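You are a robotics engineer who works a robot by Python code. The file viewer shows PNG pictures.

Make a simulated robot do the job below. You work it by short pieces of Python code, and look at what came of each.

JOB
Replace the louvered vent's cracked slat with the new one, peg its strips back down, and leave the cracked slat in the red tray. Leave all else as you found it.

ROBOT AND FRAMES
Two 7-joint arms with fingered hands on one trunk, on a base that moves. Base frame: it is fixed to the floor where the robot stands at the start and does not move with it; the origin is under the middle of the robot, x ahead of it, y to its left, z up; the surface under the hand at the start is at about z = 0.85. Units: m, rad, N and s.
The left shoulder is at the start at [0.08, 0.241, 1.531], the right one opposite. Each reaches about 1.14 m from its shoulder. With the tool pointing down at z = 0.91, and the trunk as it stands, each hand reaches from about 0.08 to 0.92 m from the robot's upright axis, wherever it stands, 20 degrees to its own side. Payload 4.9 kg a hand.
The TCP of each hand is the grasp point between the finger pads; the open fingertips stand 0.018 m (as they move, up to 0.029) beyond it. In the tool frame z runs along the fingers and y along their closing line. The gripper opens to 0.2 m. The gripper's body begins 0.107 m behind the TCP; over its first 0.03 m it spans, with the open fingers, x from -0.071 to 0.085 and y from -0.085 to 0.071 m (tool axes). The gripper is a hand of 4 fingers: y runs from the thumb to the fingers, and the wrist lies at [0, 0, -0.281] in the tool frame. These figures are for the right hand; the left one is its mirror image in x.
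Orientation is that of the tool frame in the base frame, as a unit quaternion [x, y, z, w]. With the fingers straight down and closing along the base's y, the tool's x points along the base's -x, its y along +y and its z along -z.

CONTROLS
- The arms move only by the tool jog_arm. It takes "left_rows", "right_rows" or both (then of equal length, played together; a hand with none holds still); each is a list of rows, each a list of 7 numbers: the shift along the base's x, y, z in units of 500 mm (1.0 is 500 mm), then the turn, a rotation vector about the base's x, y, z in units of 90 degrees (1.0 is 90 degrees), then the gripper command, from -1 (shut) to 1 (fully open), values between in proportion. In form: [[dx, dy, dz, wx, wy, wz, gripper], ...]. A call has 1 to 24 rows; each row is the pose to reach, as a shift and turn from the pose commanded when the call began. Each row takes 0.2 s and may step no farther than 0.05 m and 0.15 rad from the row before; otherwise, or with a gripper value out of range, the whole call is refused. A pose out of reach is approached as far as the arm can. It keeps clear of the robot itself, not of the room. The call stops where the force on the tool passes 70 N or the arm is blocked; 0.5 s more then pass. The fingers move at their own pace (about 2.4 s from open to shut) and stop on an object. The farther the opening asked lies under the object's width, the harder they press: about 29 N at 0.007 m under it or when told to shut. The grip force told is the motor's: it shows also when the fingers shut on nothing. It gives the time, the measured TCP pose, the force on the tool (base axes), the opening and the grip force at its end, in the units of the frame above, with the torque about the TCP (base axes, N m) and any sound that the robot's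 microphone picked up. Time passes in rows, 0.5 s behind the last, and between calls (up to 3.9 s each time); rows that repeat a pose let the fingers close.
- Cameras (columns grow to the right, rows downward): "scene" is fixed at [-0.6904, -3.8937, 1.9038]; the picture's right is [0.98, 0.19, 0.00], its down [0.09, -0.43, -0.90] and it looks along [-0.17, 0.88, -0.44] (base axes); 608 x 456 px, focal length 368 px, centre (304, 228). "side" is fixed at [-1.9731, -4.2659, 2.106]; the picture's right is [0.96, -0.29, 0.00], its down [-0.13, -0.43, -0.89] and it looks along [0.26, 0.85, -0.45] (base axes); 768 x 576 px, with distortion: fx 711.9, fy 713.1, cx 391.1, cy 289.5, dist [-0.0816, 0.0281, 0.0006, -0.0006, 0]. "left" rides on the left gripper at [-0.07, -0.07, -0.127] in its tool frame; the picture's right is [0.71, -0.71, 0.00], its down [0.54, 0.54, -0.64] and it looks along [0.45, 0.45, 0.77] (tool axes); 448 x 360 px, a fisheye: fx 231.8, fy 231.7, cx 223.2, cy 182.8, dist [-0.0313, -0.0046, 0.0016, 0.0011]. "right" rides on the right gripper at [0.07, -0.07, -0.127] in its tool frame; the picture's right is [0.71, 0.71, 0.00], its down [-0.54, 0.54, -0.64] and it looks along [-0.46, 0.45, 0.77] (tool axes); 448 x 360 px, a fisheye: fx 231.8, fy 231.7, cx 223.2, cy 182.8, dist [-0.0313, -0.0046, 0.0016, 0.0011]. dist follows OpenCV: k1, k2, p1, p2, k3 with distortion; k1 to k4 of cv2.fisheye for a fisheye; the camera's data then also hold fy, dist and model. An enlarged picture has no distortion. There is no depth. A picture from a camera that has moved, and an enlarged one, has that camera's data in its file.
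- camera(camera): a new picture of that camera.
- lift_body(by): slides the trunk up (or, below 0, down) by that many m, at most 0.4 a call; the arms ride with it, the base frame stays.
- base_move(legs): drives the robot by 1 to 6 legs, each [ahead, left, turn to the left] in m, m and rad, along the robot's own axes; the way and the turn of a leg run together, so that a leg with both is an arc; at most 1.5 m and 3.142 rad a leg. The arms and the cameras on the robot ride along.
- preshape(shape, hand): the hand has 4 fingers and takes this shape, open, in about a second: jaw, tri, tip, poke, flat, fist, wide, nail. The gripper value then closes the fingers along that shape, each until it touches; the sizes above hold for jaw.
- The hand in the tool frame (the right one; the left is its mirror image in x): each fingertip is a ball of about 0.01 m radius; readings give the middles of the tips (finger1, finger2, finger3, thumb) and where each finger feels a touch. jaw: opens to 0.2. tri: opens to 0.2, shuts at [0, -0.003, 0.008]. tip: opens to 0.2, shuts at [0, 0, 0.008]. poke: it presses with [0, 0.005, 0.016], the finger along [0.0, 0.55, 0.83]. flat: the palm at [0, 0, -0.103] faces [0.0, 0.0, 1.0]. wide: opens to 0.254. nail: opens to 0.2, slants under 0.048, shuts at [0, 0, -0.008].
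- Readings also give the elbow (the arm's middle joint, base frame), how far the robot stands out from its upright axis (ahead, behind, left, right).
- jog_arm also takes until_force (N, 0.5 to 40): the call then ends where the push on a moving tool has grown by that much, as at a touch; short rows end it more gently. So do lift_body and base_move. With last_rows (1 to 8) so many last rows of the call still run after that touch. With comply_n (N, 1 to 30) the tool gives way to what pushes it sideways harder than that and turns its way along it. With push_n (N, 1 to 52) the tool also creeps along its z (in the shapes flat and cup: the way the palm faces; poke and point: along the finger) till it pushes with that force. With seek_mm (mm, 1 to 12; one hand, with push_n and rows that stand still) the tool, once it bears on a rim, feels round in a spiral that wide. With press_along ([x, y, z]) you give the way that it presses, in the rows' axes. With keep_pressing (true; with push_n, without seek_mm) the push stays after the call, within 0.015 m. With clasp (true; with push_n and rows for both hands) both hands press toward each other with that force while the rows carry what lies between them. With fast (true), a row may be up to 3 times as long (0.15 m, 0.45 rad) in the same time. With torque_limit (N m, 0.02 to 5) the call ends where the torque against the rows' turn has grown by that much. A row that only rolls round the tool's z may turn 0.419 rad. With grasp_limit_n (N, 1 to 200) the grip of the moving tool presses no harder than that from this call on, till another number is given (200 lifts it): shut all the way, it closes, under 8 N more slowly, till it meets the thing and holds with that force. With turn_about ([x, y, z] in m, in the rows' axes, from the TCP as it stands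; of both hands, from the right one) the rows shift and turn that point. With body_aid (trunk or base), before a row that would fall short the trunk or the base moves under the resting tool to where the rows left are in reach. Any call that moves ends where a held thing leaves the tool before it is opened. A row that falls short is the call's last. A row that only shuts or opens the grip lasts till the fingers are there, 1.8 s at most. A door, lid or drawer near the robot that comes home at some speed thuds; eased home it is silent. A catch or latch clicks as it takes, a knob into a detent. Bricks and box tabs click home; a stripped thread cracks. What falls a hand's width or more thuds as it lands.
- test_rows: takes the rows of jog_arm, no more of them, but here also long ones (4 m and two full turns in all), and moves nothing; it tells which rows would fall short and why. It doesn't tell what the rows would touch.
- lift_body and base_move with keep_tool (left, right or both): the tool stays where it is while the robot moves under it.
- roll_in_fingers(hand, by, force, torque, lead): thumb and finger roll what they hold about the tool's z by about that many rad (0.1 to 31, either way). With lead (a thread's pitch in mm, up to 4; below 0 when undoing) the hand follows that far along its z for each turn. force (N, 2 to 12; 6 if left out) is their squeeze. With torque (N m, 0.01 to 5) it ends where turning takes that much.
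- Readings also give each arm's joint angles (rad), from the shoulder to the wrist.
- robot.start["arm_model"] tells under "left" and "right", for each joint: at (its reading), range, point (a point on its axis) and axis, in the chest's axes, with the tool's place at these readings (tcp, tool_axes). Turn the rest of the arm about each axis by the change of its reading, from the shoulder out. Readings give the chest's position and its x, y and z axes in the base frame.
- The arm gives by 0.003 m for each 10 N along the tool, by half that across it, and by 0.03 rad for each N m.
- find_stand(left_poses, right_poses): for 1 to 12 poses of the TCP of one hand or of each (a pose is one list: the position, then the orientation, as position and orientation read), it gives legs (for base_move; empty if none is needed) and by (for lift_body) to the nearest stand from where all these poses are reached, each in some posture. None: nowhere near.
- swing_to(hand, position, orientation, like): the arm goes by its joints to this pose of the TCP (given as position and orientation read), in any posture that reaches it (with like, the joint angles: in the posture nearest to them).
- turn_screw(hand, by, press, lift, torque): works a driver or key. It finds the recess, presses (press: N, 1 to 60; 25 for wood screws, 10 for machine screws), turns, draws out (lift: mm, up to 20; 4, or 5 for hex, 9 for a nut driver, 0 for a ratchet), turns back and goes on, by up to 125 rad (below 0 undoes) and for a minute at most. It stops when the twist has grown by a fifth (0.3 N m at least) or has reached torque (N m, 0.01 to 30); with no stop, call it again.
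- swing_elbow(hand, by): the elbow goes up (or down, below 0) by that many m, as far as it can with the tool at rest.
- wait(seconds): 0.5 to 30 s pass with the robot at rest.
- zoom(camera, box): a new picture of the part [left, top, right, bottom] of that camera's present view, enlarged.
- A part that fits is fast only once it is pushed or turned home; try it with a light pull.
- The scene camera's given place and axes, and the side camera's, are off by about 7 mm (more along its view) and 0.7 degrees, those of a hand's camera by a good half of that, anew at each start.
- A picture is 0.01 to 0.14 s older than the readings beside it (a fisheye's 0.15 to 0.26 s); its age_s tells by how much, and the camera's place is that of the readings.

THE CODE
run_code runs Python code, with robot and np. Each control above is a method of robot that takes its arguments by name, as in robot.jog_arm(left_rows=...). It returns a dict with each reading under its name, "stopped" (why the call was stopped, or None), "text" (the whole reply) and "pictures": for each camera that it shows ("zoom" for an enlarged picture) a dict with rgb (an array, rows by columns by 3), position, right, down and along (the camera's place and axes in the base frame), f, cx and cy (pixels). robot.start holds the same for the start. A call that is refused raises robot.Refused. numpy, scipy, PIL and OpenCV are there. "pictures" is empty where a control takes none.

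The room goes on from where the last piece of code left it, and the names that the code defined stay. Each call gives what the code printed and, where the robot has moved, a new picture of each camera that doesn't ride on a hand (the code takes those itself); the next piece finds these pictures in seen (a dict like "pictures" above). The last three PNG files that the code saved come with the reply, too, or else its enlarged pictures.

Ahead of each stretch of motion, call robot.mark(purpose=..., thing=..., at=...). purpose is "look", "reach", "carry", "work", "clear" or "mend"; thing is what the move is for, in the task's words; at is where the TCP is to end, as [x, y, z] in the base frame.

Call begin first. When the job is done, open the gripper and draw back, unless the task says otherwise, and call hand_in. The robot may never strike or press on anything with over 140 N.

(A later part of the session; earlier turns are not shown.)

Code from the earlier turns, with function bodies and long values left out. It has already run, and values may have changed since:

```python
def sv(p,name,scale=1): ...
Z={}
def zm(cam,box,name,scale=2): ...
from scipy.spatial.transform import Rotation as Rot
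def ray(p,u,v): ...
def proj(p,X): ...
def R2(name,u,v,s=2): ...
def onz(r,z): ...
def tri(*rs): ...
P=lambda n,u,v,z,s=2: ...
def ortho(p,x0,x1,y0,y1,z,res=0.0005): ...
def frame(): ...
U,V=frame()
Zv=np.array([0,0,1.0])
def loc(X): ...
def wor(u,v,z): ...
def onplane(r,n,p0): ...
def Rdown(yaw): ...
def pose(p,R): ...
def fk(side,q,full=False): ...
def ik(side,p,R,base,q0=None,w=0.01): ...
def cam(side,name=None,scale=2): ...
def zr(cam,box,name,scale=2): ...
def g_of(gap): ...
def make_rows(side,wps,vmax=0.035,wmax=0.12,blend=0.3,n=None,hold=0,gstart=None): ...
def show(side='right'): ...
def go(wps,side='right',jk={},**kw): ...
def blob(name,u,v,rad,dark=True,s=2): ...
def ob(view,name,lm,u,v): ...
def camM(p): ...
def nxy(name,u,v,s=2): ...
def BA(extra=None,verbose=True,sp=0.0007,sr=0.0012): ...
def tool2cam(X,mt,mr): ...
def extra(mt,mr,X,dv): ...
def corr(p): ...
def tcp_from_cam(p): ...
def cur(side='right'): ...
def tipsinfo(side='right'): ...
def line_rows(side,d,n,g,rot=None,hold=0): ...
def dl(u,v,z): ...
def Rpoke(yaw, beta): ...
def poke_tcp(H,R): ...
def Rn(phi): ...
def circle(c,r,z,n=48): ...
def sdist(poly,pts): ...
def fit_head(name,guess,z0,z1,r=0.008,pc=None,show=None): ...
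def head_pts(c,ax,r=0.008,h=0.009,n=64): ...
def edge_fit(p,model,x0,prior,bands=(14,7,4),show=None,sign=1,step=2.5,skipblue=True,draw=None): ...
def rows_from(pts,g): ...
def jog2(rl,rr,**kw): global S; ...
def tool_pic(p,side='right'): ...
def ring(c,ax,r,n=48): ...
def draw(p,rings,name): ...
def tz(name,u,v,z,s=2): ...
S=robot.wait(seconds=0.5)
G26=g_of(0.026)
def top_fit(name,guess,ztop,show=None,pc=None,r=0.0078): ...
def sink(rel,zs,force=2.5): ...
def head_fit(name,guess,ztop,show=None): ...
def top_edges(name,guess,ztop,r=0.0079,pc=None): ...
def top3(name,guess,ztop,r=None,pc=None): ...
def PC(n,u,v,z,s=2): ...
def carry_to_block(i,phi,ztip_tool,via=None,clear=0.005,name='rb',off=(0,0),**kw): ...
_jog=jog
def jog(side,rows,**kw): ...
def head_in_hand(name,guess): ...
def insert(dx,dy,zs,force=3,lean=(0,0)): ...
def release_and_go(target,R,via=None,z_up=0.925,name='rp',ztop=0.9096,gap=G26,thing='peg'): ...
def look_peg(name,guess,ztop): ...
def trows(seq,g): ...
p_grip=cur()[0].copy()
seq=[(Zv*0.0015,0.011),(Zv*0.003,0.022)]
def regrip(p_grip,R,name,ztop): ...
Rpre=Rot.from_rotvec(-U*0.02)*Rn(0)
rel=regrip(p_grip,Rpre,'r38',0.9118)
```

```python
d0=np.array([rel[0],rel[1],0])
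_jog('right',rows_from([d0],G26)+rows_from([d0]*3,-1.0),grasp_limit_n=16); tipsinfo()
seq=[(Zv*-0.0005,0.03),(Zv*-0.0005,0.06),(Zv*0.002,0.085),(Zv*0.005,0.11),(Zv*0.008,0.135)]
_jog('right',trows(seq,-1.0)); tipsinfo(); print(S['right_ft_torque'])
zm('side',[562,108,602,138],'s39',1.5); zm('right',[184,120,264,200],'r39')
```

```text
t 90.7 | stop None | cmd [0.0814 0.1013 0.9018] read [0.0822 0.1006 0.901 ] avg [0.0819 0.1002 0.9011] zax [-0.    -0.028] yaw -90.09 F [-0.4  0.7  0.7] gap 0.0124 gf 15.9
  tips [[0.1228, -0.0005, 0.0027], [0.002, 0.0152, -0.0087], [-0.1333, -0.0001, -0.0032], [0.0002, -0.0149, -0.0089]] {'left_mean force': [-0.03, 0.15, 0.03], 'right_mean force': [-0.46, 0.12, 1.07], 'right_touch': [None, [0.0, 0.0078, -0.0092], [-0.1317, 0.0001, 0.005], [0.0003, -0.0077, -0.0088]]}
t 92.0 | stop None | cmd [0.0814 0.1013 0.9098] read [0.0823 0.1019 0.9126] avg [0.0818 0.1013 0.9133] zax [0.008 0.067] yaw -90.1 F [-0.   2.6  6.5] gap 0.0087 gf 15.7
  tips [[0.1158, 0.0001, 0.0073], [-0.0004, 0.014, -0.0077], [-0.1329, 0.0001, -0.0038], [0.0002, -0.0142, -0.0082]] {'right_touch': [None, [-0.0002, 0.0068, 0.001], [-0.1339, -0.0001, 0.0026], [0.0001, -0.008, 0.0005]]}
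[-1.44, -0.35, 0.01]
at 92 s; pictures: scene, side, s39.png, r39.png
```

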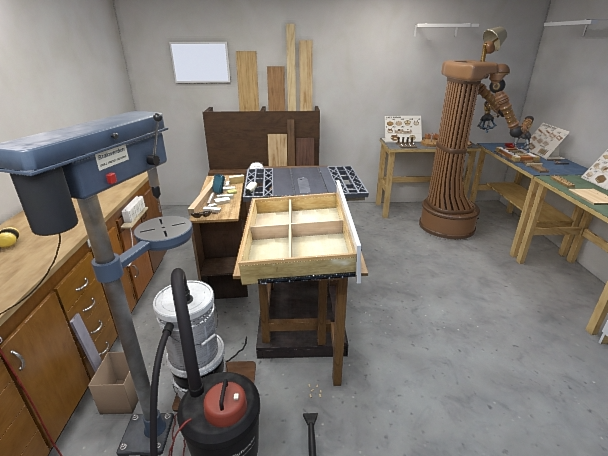

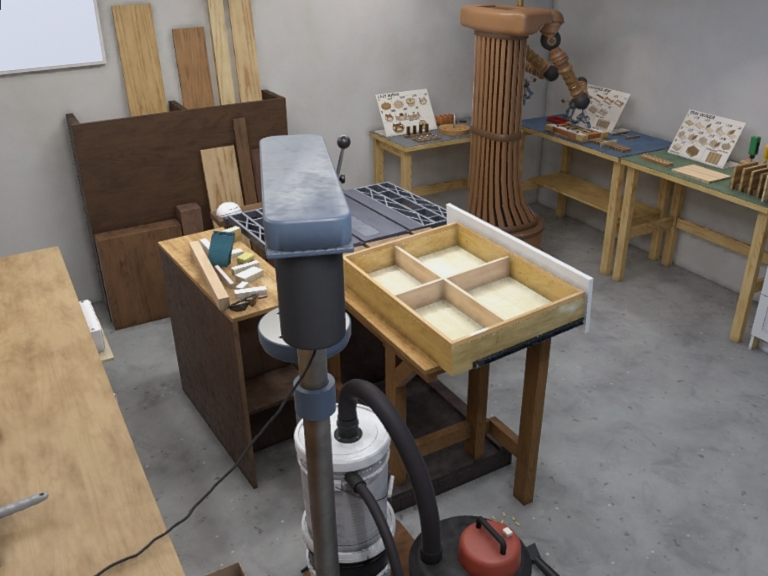

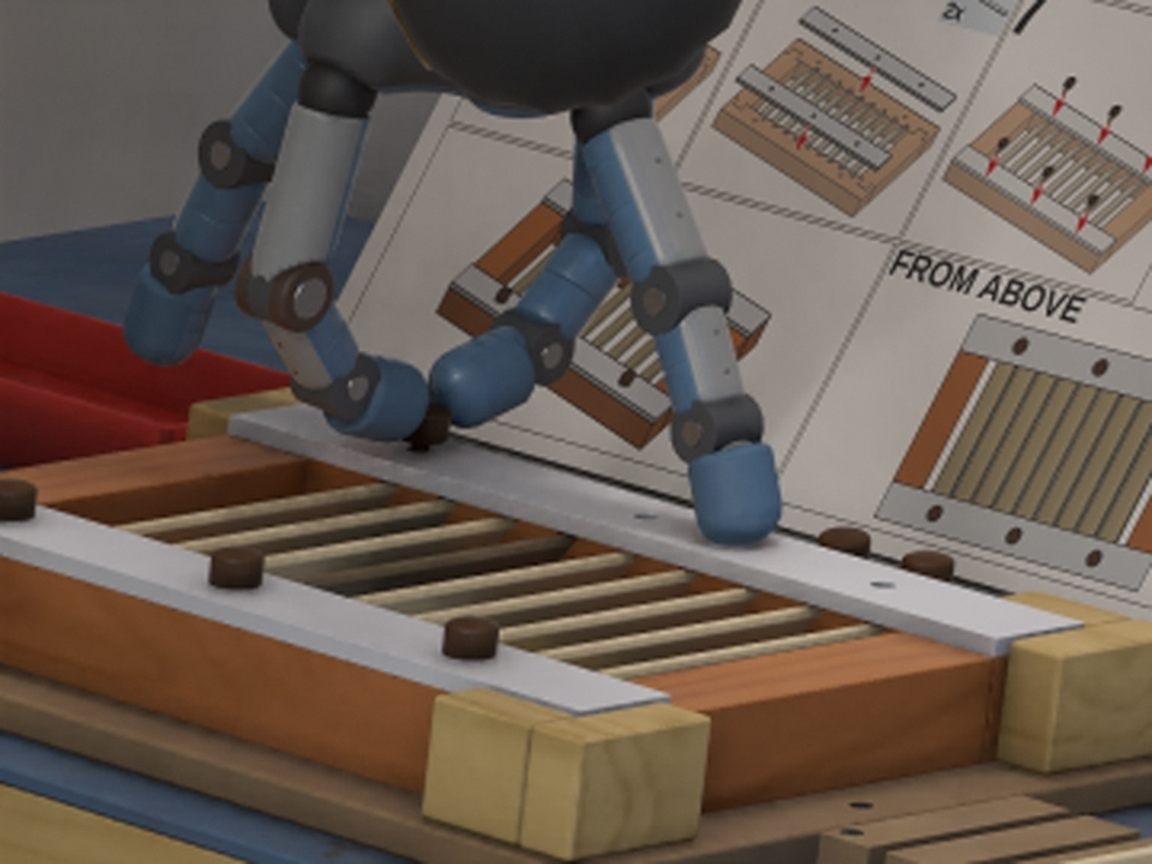

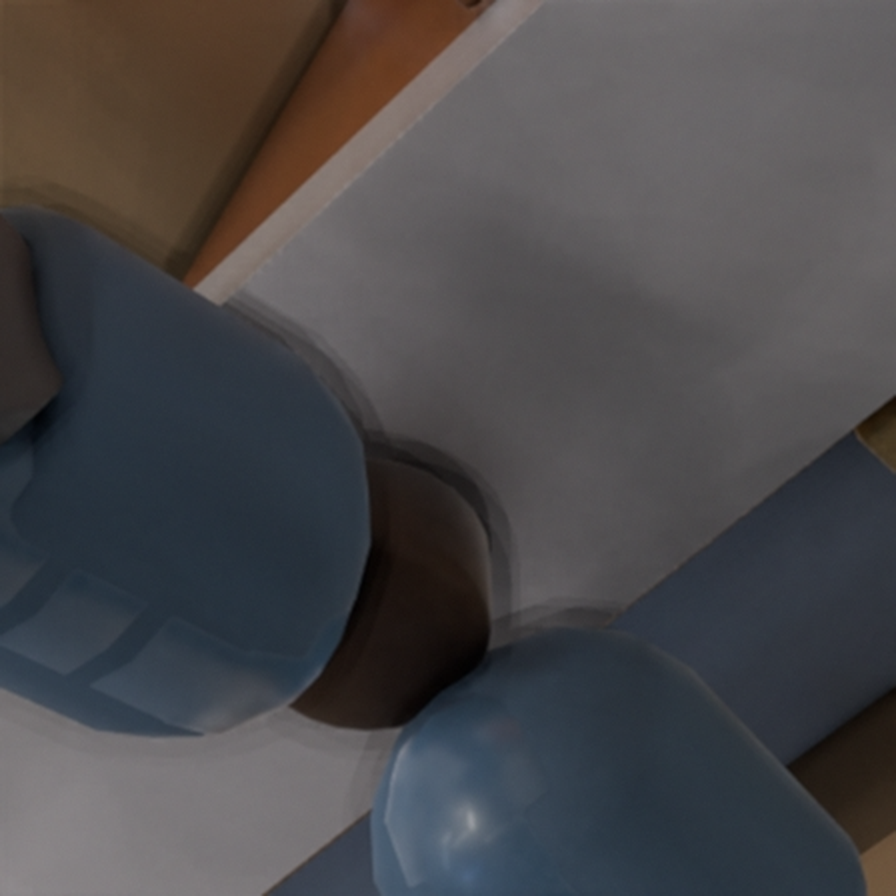

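```python
seq=[(Zv*0.002,0.01),(Zv*0.004,0.02),(Zv*0.004,0.02)]
_jog('right',trows(seq,-1.0),grasp_limit_n=22); tipsinfo(); print(S['right_ft_torque'])
zm('side',[562,108,602,138],'s40',1.5); zm('right',[184,120,264,200],'r40')
```

```text
t 93.0 | stop None | cmd [0.0814 0.1013 0.9138] read [0.0815 0.1014 0.9159] avg [0.0815 0.1007 0.9166] zax [0.003 0.099] yaw -90.01 F [-0.5  2.5  7.8] gap 0.0057 gf 22.3
  tips [[0.1158, 0.0001, 0.0073], [-0.0009, 0.0139, -0.0076], [-0.1342, 0.0006, -0.004], [-0.0007, -0.014, -0.0077]] {'right_touch': [None, [-0.0008, 0.0078, 0.0023], [-0.1346, -0.0001, 0.0032], [-0.0003, -0.0081, 0.0018]]}
[-1.32, -0.3, -0.04]
at 93 s; pictures: scene, side, s40.png, r40.png
```

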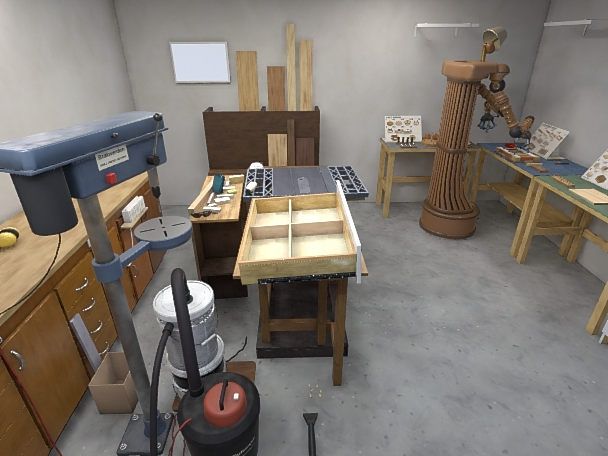

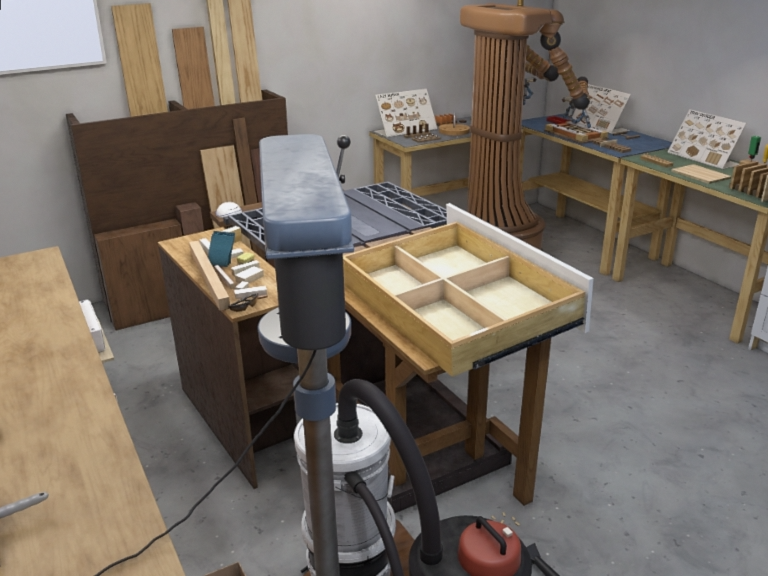

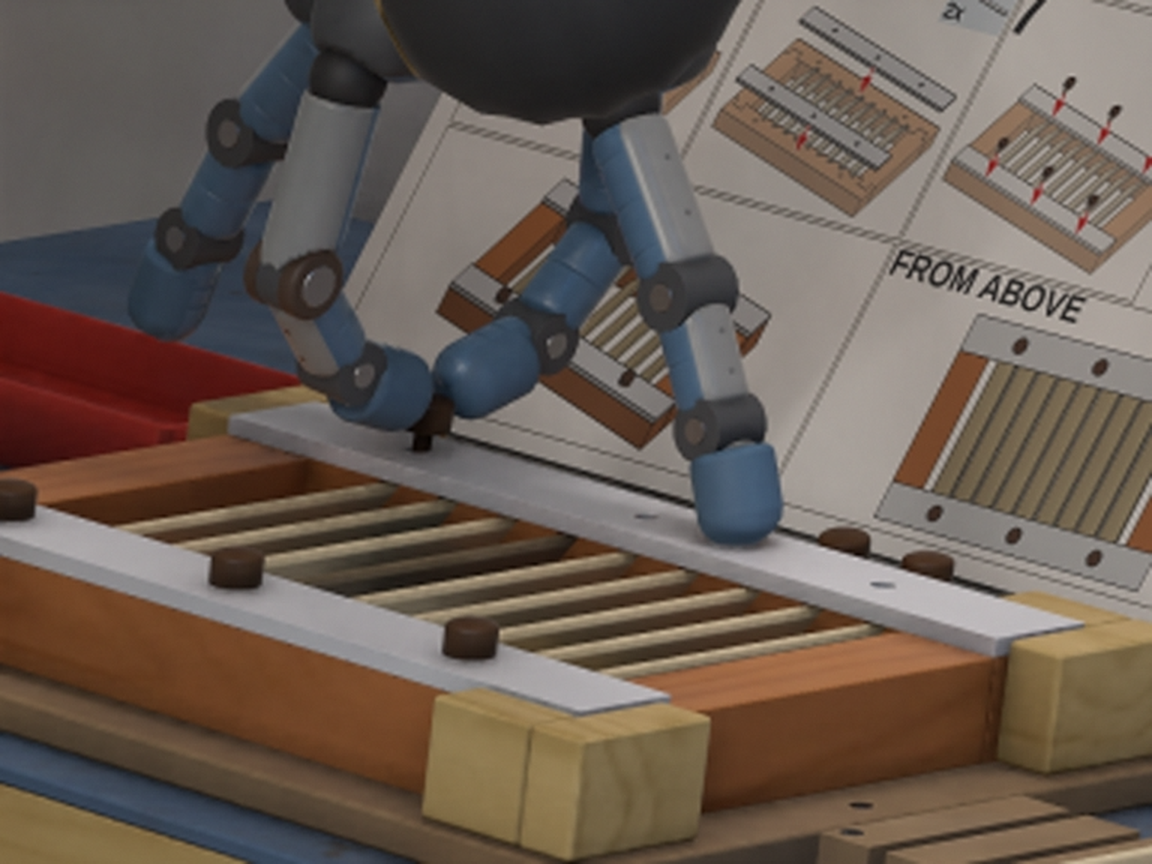

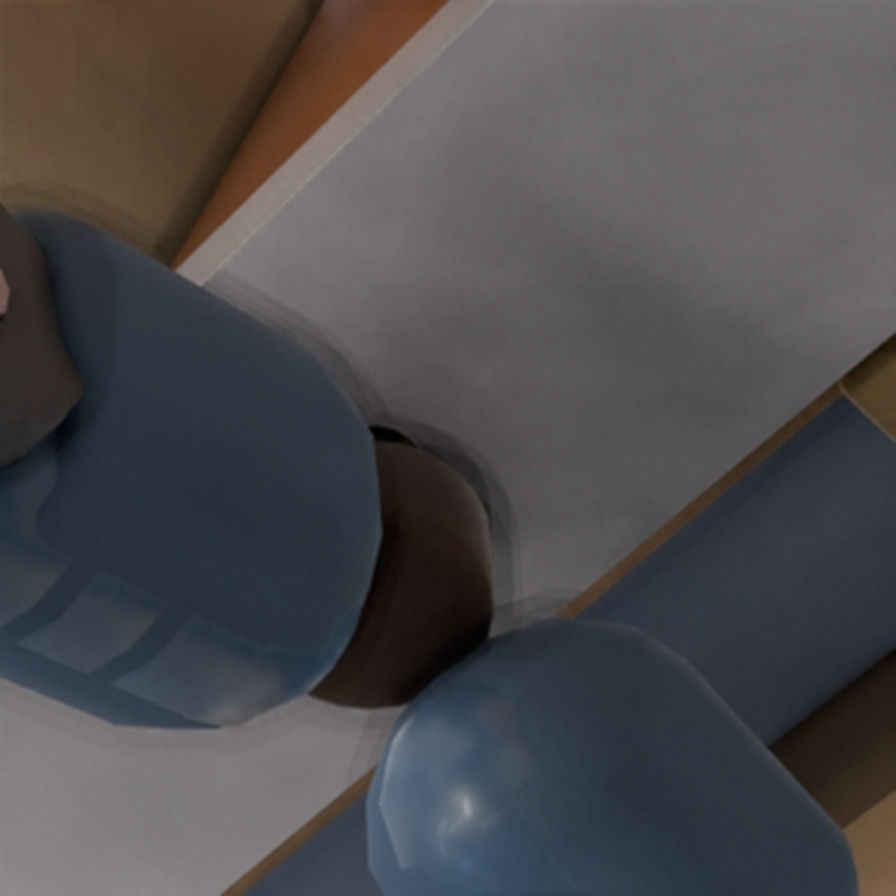

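```python
pg=wor(0.0813,0.1005,0.9035)
rel=regrip(pg,Rn(0),'r41',0.9149)
```

```text
t 94.4 | stop None | cmd [0.0813 0.1005 0.9035] read [0.0826 0.1004 0.9025] avg [0.082  0.1004 0.9028] zax [0.003 0.005] yaw -89.93 F [ 0.2  0.8 -0.1] gap 0.027 gf 0.0
peg [0.0822 0.1006 0.9149] r 0.00791 rel [0.0007 0.0002 0.0117] free depth [-0.0012  0.0022  0.0148]
at 94 s; pictures: scene, side, r41.png
```

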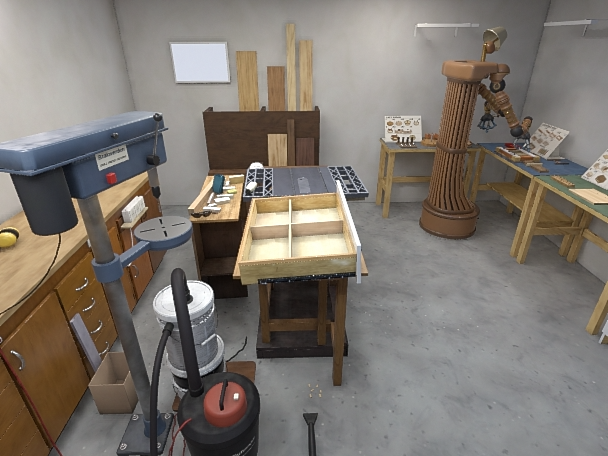

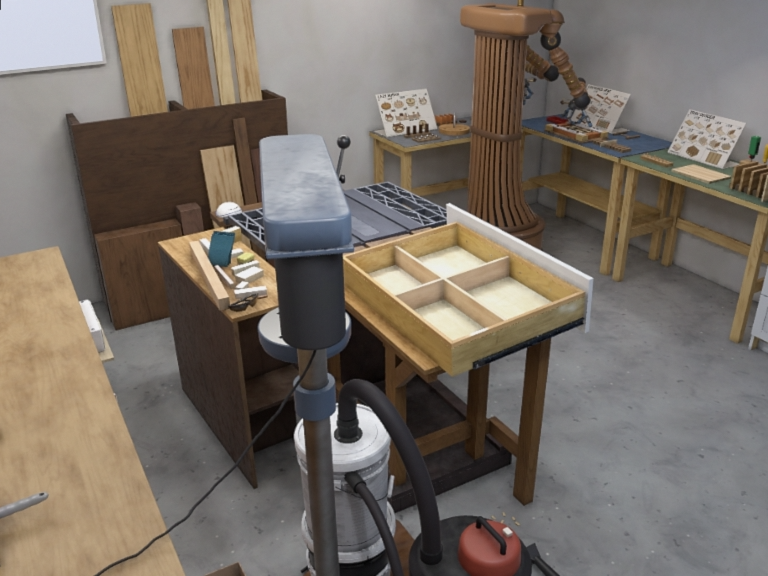

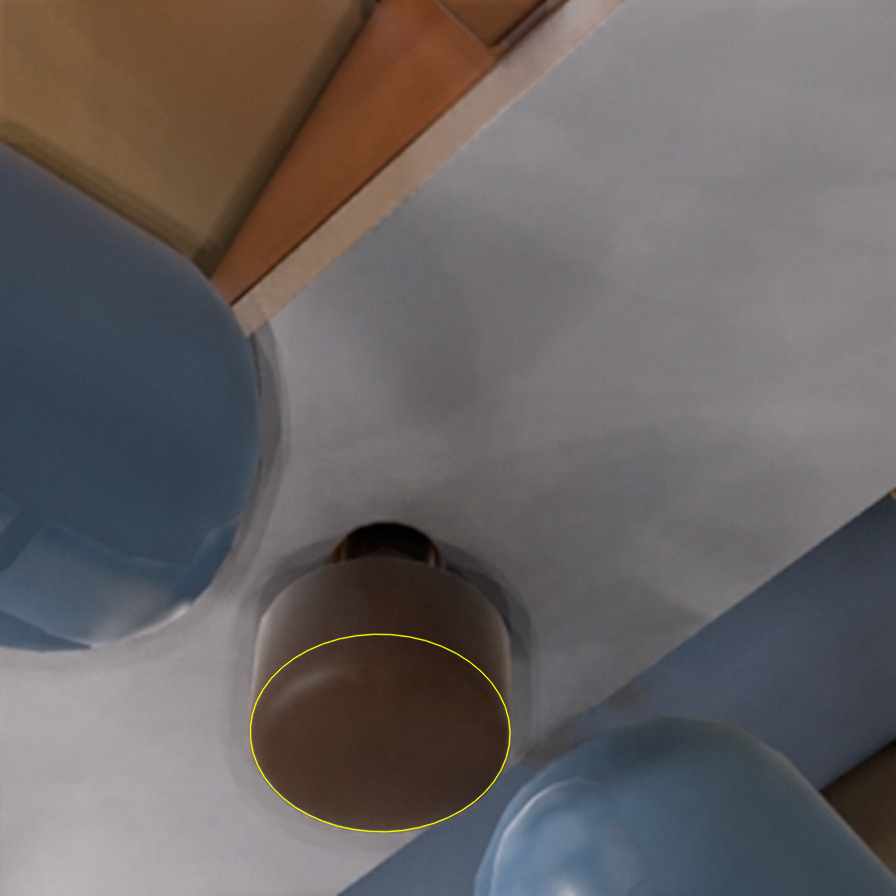

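```python
d0=dl(0.0,0.0007,0)
G12=g_of(0.012)
_jog('right',rows_from([d0],G26)+rows_from([d0]*4,G12),grasp_limit_n=14); tipsinfo()
```

```text
t 96.3 | stop None | cmd [0.0813 0.1012 0.9035] read [0.0819 0.0991 0.9037] avg [0.0816 0.1003 0.904 ] zax [ 0.003 -0.008] yaw -90.09 F [-0.5  0.6  1.1] gap 0.0137 gf 11.2
  tips [[0.1196, 0.0, 0.0047], [-0.0003, 0.0143, -0.0087], [-0.1316, -0.0005, -0.003], [0.0009, -0.0155, -0.0088]] {'left_mean force': [-0.11, 0.12, 0.01], 'right_mean force': [0.22, -0.03, 0.19], 'right_touch': [None, [-0.0013, 0.0079, -0.0092], [-0.1323, -0.0001, 0.0051], [0.0, -0.0082, -0.0094]]}
at 96 s; pictures: scene, side
```

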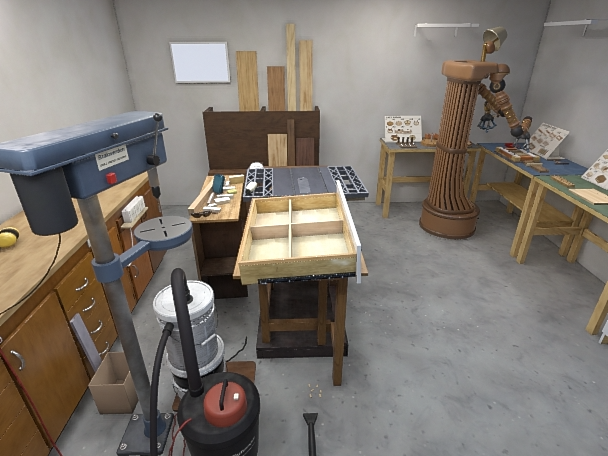

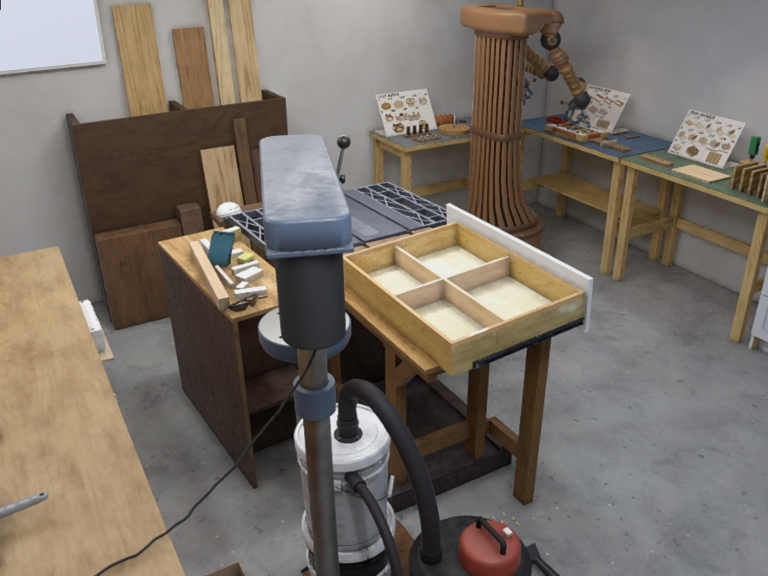

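```python
seq=[(Zv*0.001,0.015),(Zv*0.004,0.03),(Zv*0.008,0.03),(Zv*0.013,0.02),(Zv*0.02,0.005),(Zv*0.028,0.0)]
jog('right',trows(seq,-1.0),grasp_limit_n=12); tipsinfo()
if S['stopped'] is None and S['right_finger_gap']>0.005:
    zm('side',[562,108,602,138],'s42',1.5)
    carry_to_block(2,17,0.013,via=[(wor(0.09,0.098,0.938),Rn(0))],name='r42')
```

```text
t 97.9 | stop None | cmd [0.0813 0.1012 0.9315] read [0.082  0.101  0.9306] avg [0.0818 0.1004 0.931 ] zax [0.003 0.005] yaw -90.09 F [-0.1 -0.7  0.9] gap 0.013 gf 12.4
  tips [[0.1154, -0.0002, 0.0064], [-0.0003, 0.0143, -0.0087], [-0.1159, -0.0002, 0.0059], [0.0009, -0.0155, -0.0088]] {'right_touch': [None, [-0.0011, 0.008, -0.0094], None, [-0.0002, -0.0093, -0.0085]]}
t 100.0 | stop None | cmd [0.1718 0.0459 0.8876] read [0.1723 0.0453 0.8883] avg [0.172  0.0448 0.8881] zax [0.003 0.006] yaw -106.97 F [-0.5  0.1  0.3] gap 0.0129 gf 11.8
  tips [[0.1154, -0.0002, 0.0064], [-0.0003, 0.0143, -0.0087], [-0.1159, 0.0003, 0.0079], [0.0009, -0.0155, -0.0088]] {'left_mean force': [0.89, 0.35, 0.44], 'right_mean force': [-0.11, 0.15, -0.21], 'right_touch': [None, [-0.0014, 0.0087, -0.009], None, [-0.0001, -0.0083, -0.0095]]}
at 100 s; pictures: scene, side, s42.png, r42.png
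```

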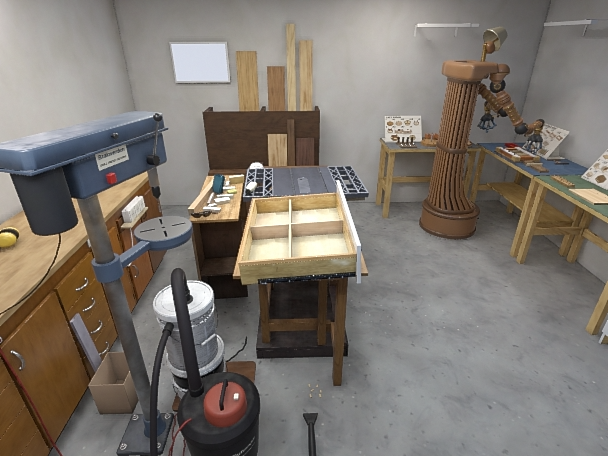

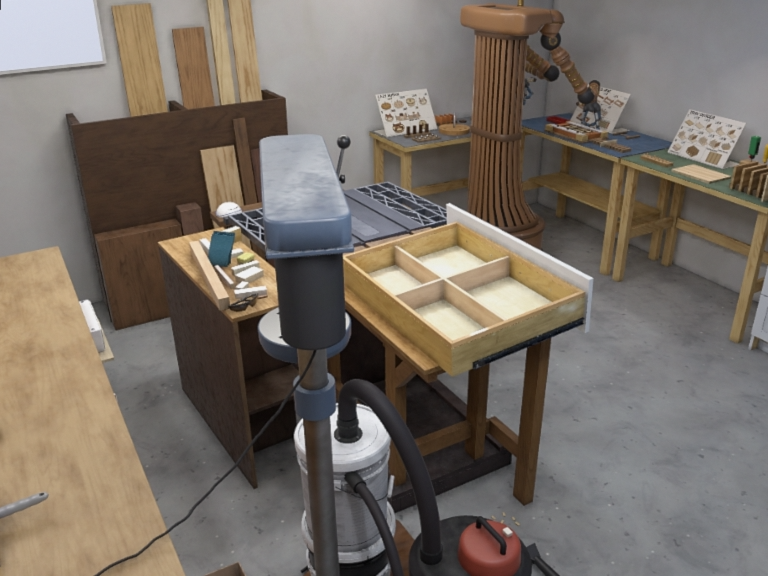

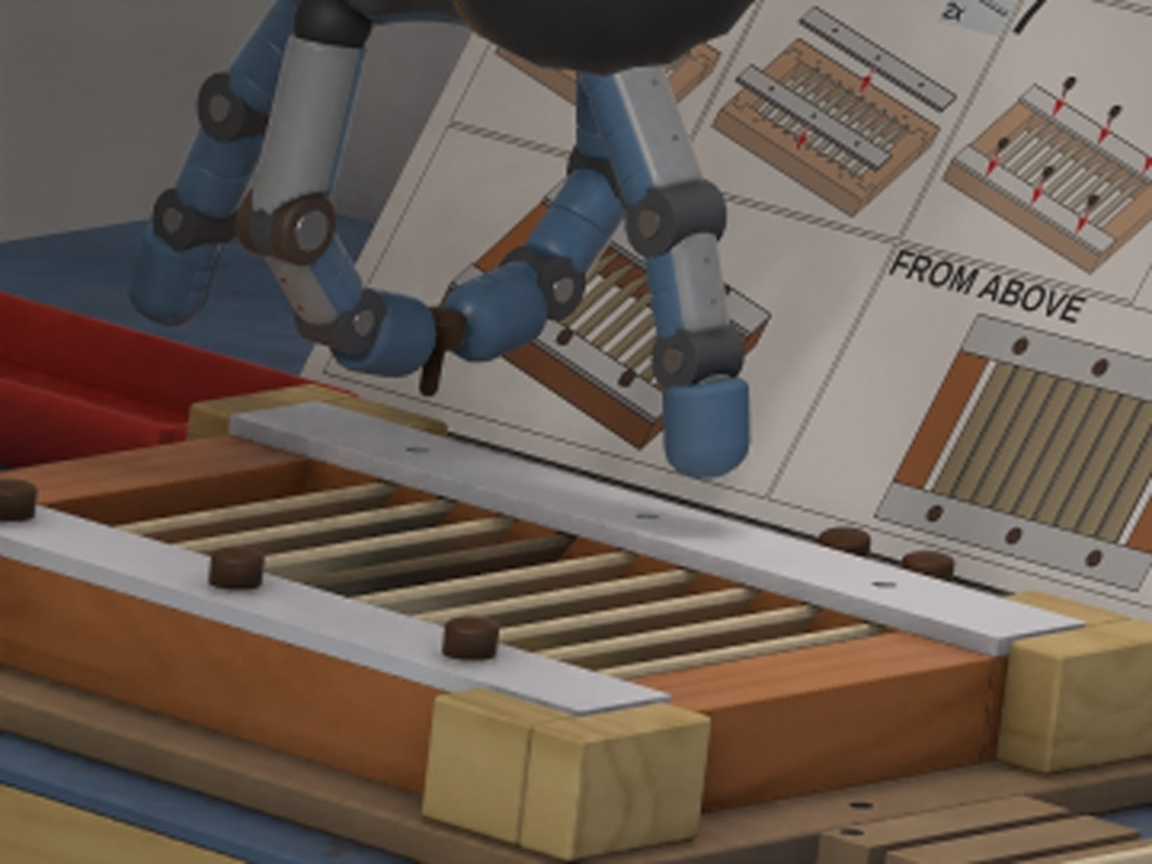

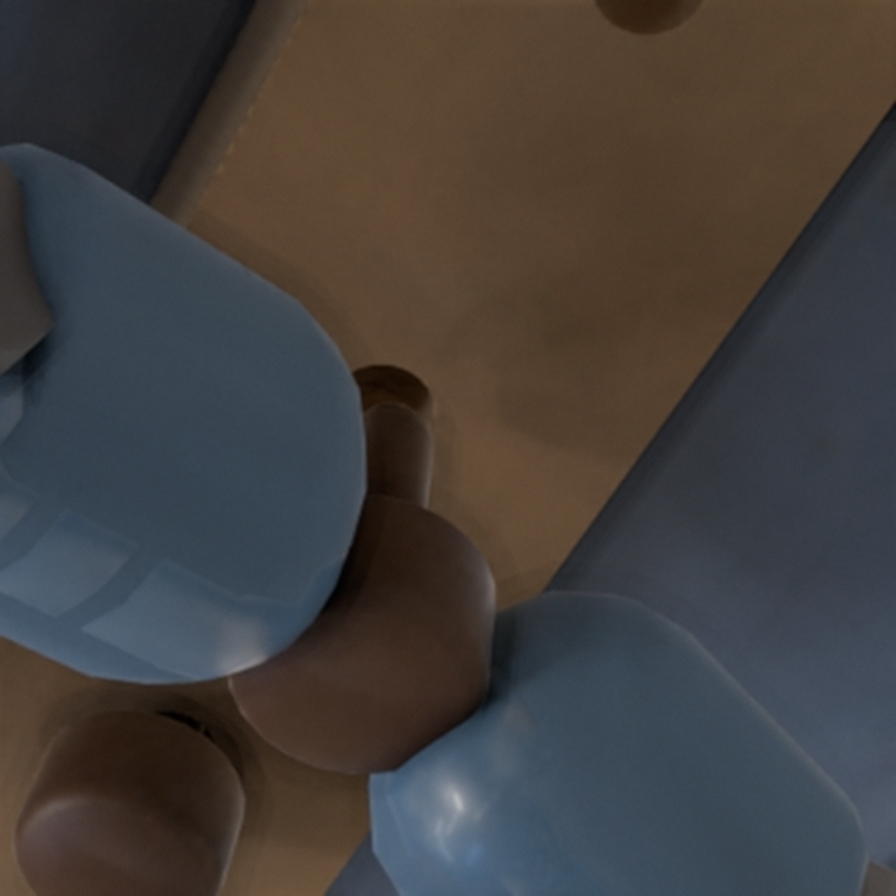

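```python
def aim(name,hole,tip,head,zhole,y0=-0.0003):
    """peg lies in the pinch's mid plane; gives the shift in tool axes"""
    pt=tool_pic(Z[name]); r=lambda q:ray(pt,(q[0]+0.5)/2-0.5,(q[1]+0.5)/2-0.5)
    hd=onplane(r(head),np.array([0,1.,0]),np.array([0,y0,0])); tp=onz(r(tip),hd[2]+0.0238); ho=onz(r(hole),zhole)
    print('head',hd,'tip',tp,'hole',ho); return ho-tp,tp-hd,zhole-tp[2]
d,ln,c=aim('r42',(382,408),(392,438),(358,672),cur()[0][2]-0.8696); print(d,ln,c)
```

```text
head [-0.0005 -0.0003 -0.0105] tip [0.0011 0.0005 0.0133] hole [-0.0001  0.0007  0.0182]
[-0.0012  0.0001  0.005 ] [0.0016 0.0008 0.0238] 0.004961590109753472
at 100 s; pictures: none, as the robot has not moved
```

```python
insert(d[0],d[1],(0.002,0.005,0.008,0.0115,0.015),lean=(0.0007,0.0003)); tipsinfo()
if S['stopped'] is None:
    rel=release_and_go(wor(-0.0858,0.003,0.907),Rn(0),name='r43',thing='near middle peg')
    cam('right','R43')
```

```text
t 101.4 | stop stopped in row 5 (right hand): the force on the tool changed by as much as was asked; the commanded pose now lies on the row's line, as far along as the tool got | cmd [0.1722 0.0447 0.8728] read [0.1739 0.0442 0.8815] avg [0.1737 0.0442 0.8817] zax [0.003 0.006] yaw -106.97 F [-0.5 -0.2 -0.7] gap 0.0134 gf 11.7
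  tips [[0.1154, -0.0002, 0.0064], [-0.0003, 0.0143, -0.0087], [-0.1159, 0.0003, 0.0079], [0.0009, -0.0155, -0.0088]] {'right_touch': [None, [-0.0006, 0.008, -0.0088], None, [0.0002, -0.0087, -0.009]]}
at 101 s; pictures: scene, side
```

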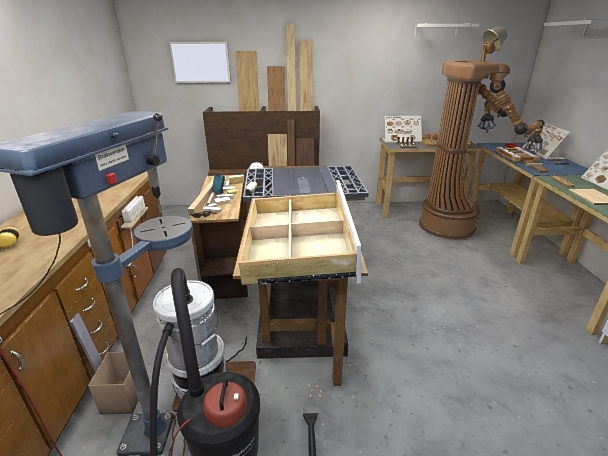

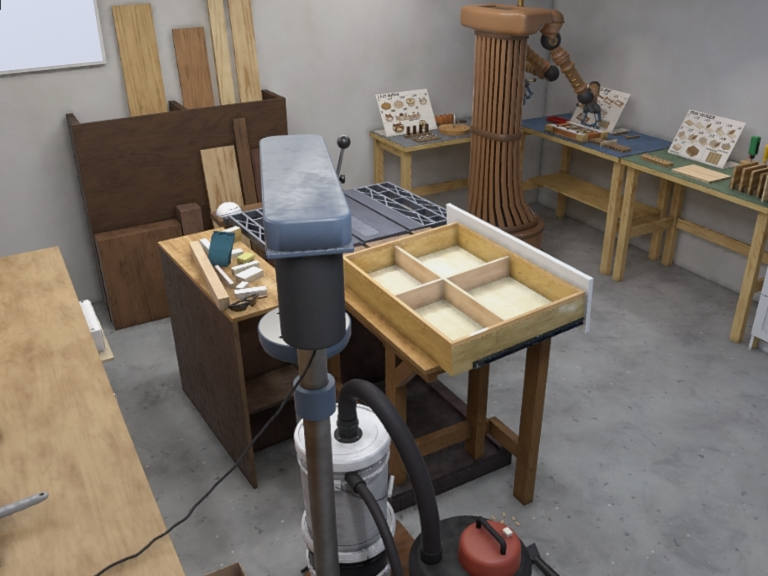

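```python
zm('right',[184,125,264,205],'r43')
```

```text
at 101 s; pictures: r43.png
```

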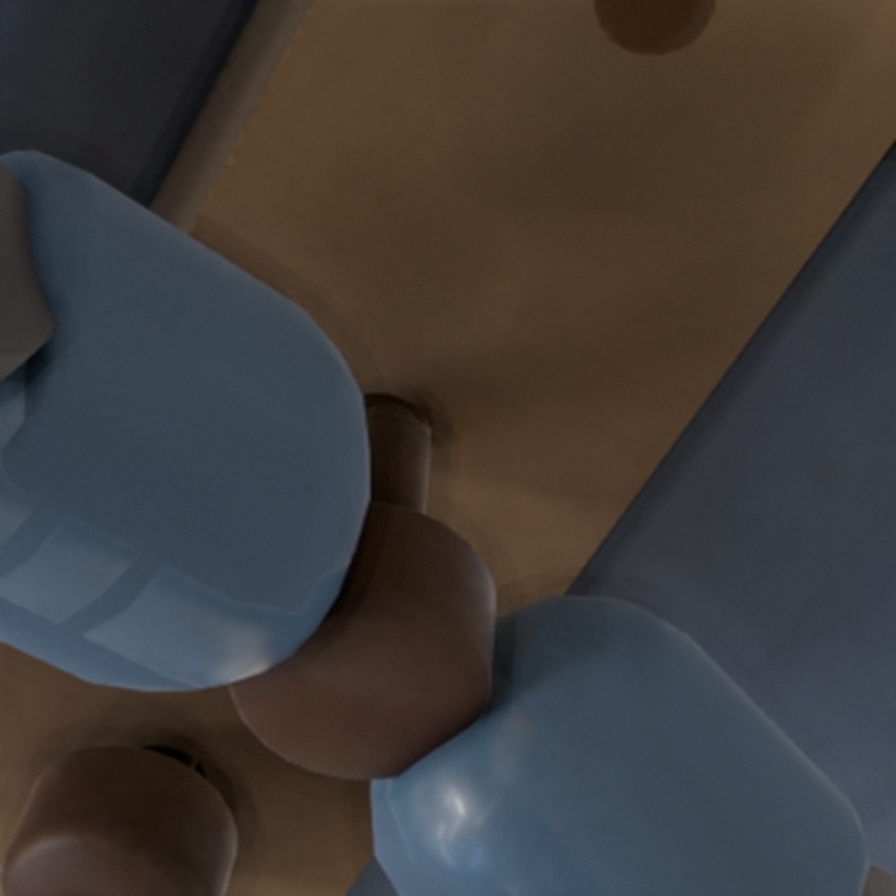

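```python
insert(-0.0007,-0.0008,(-0.0003,0.001,0.003,0.006,0.009),lean=(0.0006,0.0006)); tipsinfo()
zm('right',[184,125,264,205],'r44')
```

```text
t 102.9 | stop None | cmd [0.1735 0.0442 0.8727] read [0.1723 0.0455 0.8726] avg [0.1718 0.0447 0.8729] zax [0.003 0.006] yaw -106.97 F [ 0.2 -0.6 -0.1] gap 0.0133 gf 12.3
  tips [[0.1154, -0.0002, 0.0064], [-0.0006, 0.0143, -0.0093], [-0.1159, 0.0003, 0.0079], [0.0009, -0.0155, -0.0088]] {'right_touch': [None, [-0.0008, 0.0079, -0.0093], None, [0.0, -0.0077, -0.0091]]}
at 103 s; pictures: scene, side, r44.png
```

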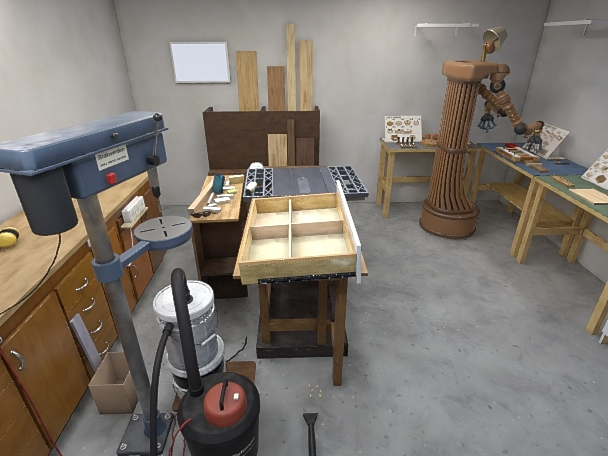

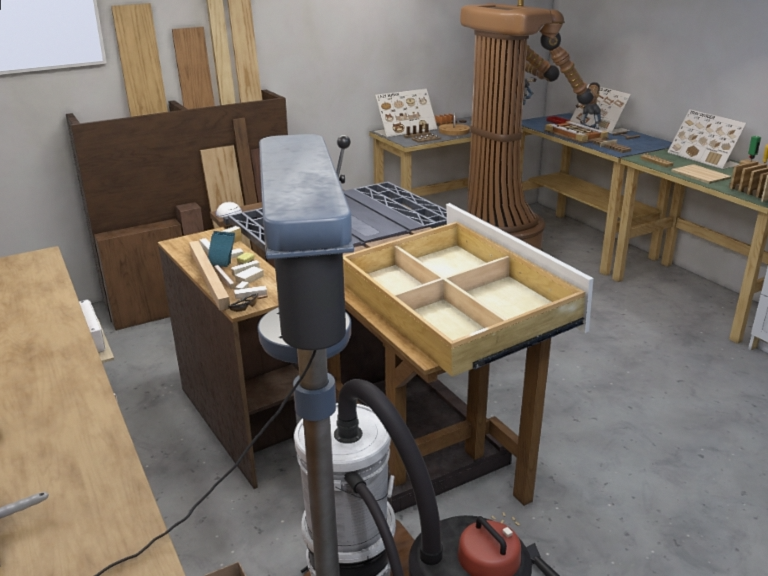

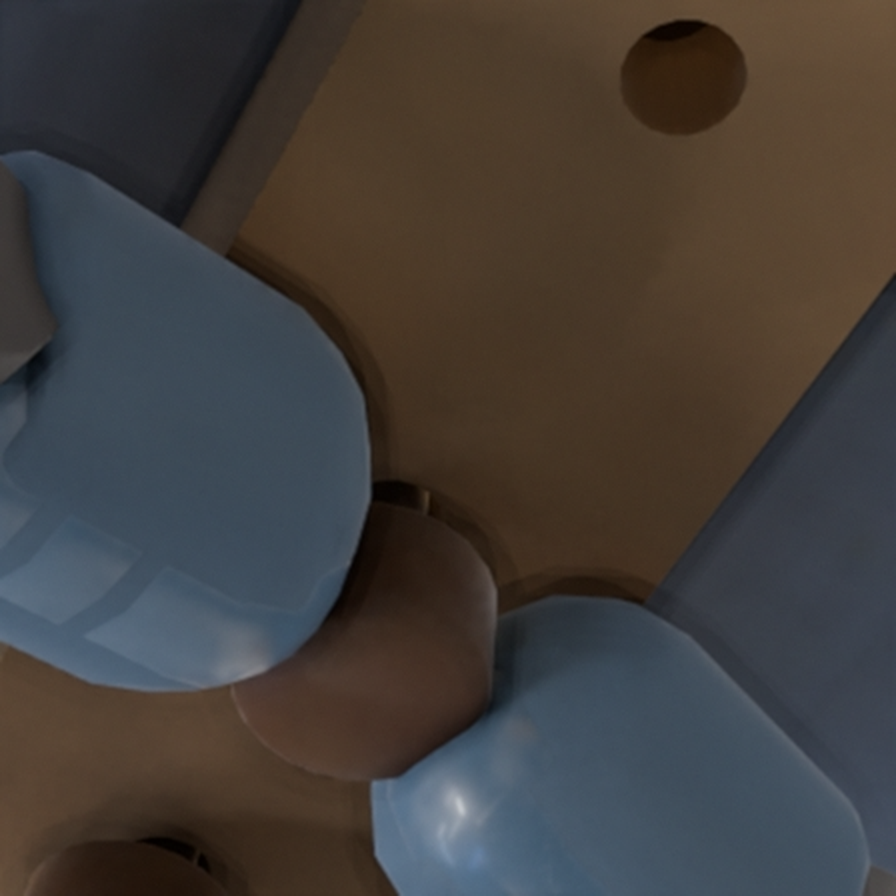

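```python
rel=release_and_go(wor(-0.0858,0.003,0.907),Rn(0),name='r45',thing='near middle peg')
cam('right','R45'); zm('side',[556,116,604,152],'s45',1.5)
```

```text
t 108.1 | stop None | cmd [-0.0858  0.003   0.907 ] read [-0.087   0.0022  0.9063] avg [-0.0876  0.0028  0.9063] zax [ 0.001 -0.002] yaw -90.41 F [-0.3  0.4  0.4] gap 0.0254 gf 0.0
peg [-0.087   0.0042  0.9095] r 0.00777 rel [0.001  0.0008 0.0031] free depth [0.0004 0.0014 0.0042]
at 108 s; pictures: scene, side, r45.png, R45.png, s45.png
```

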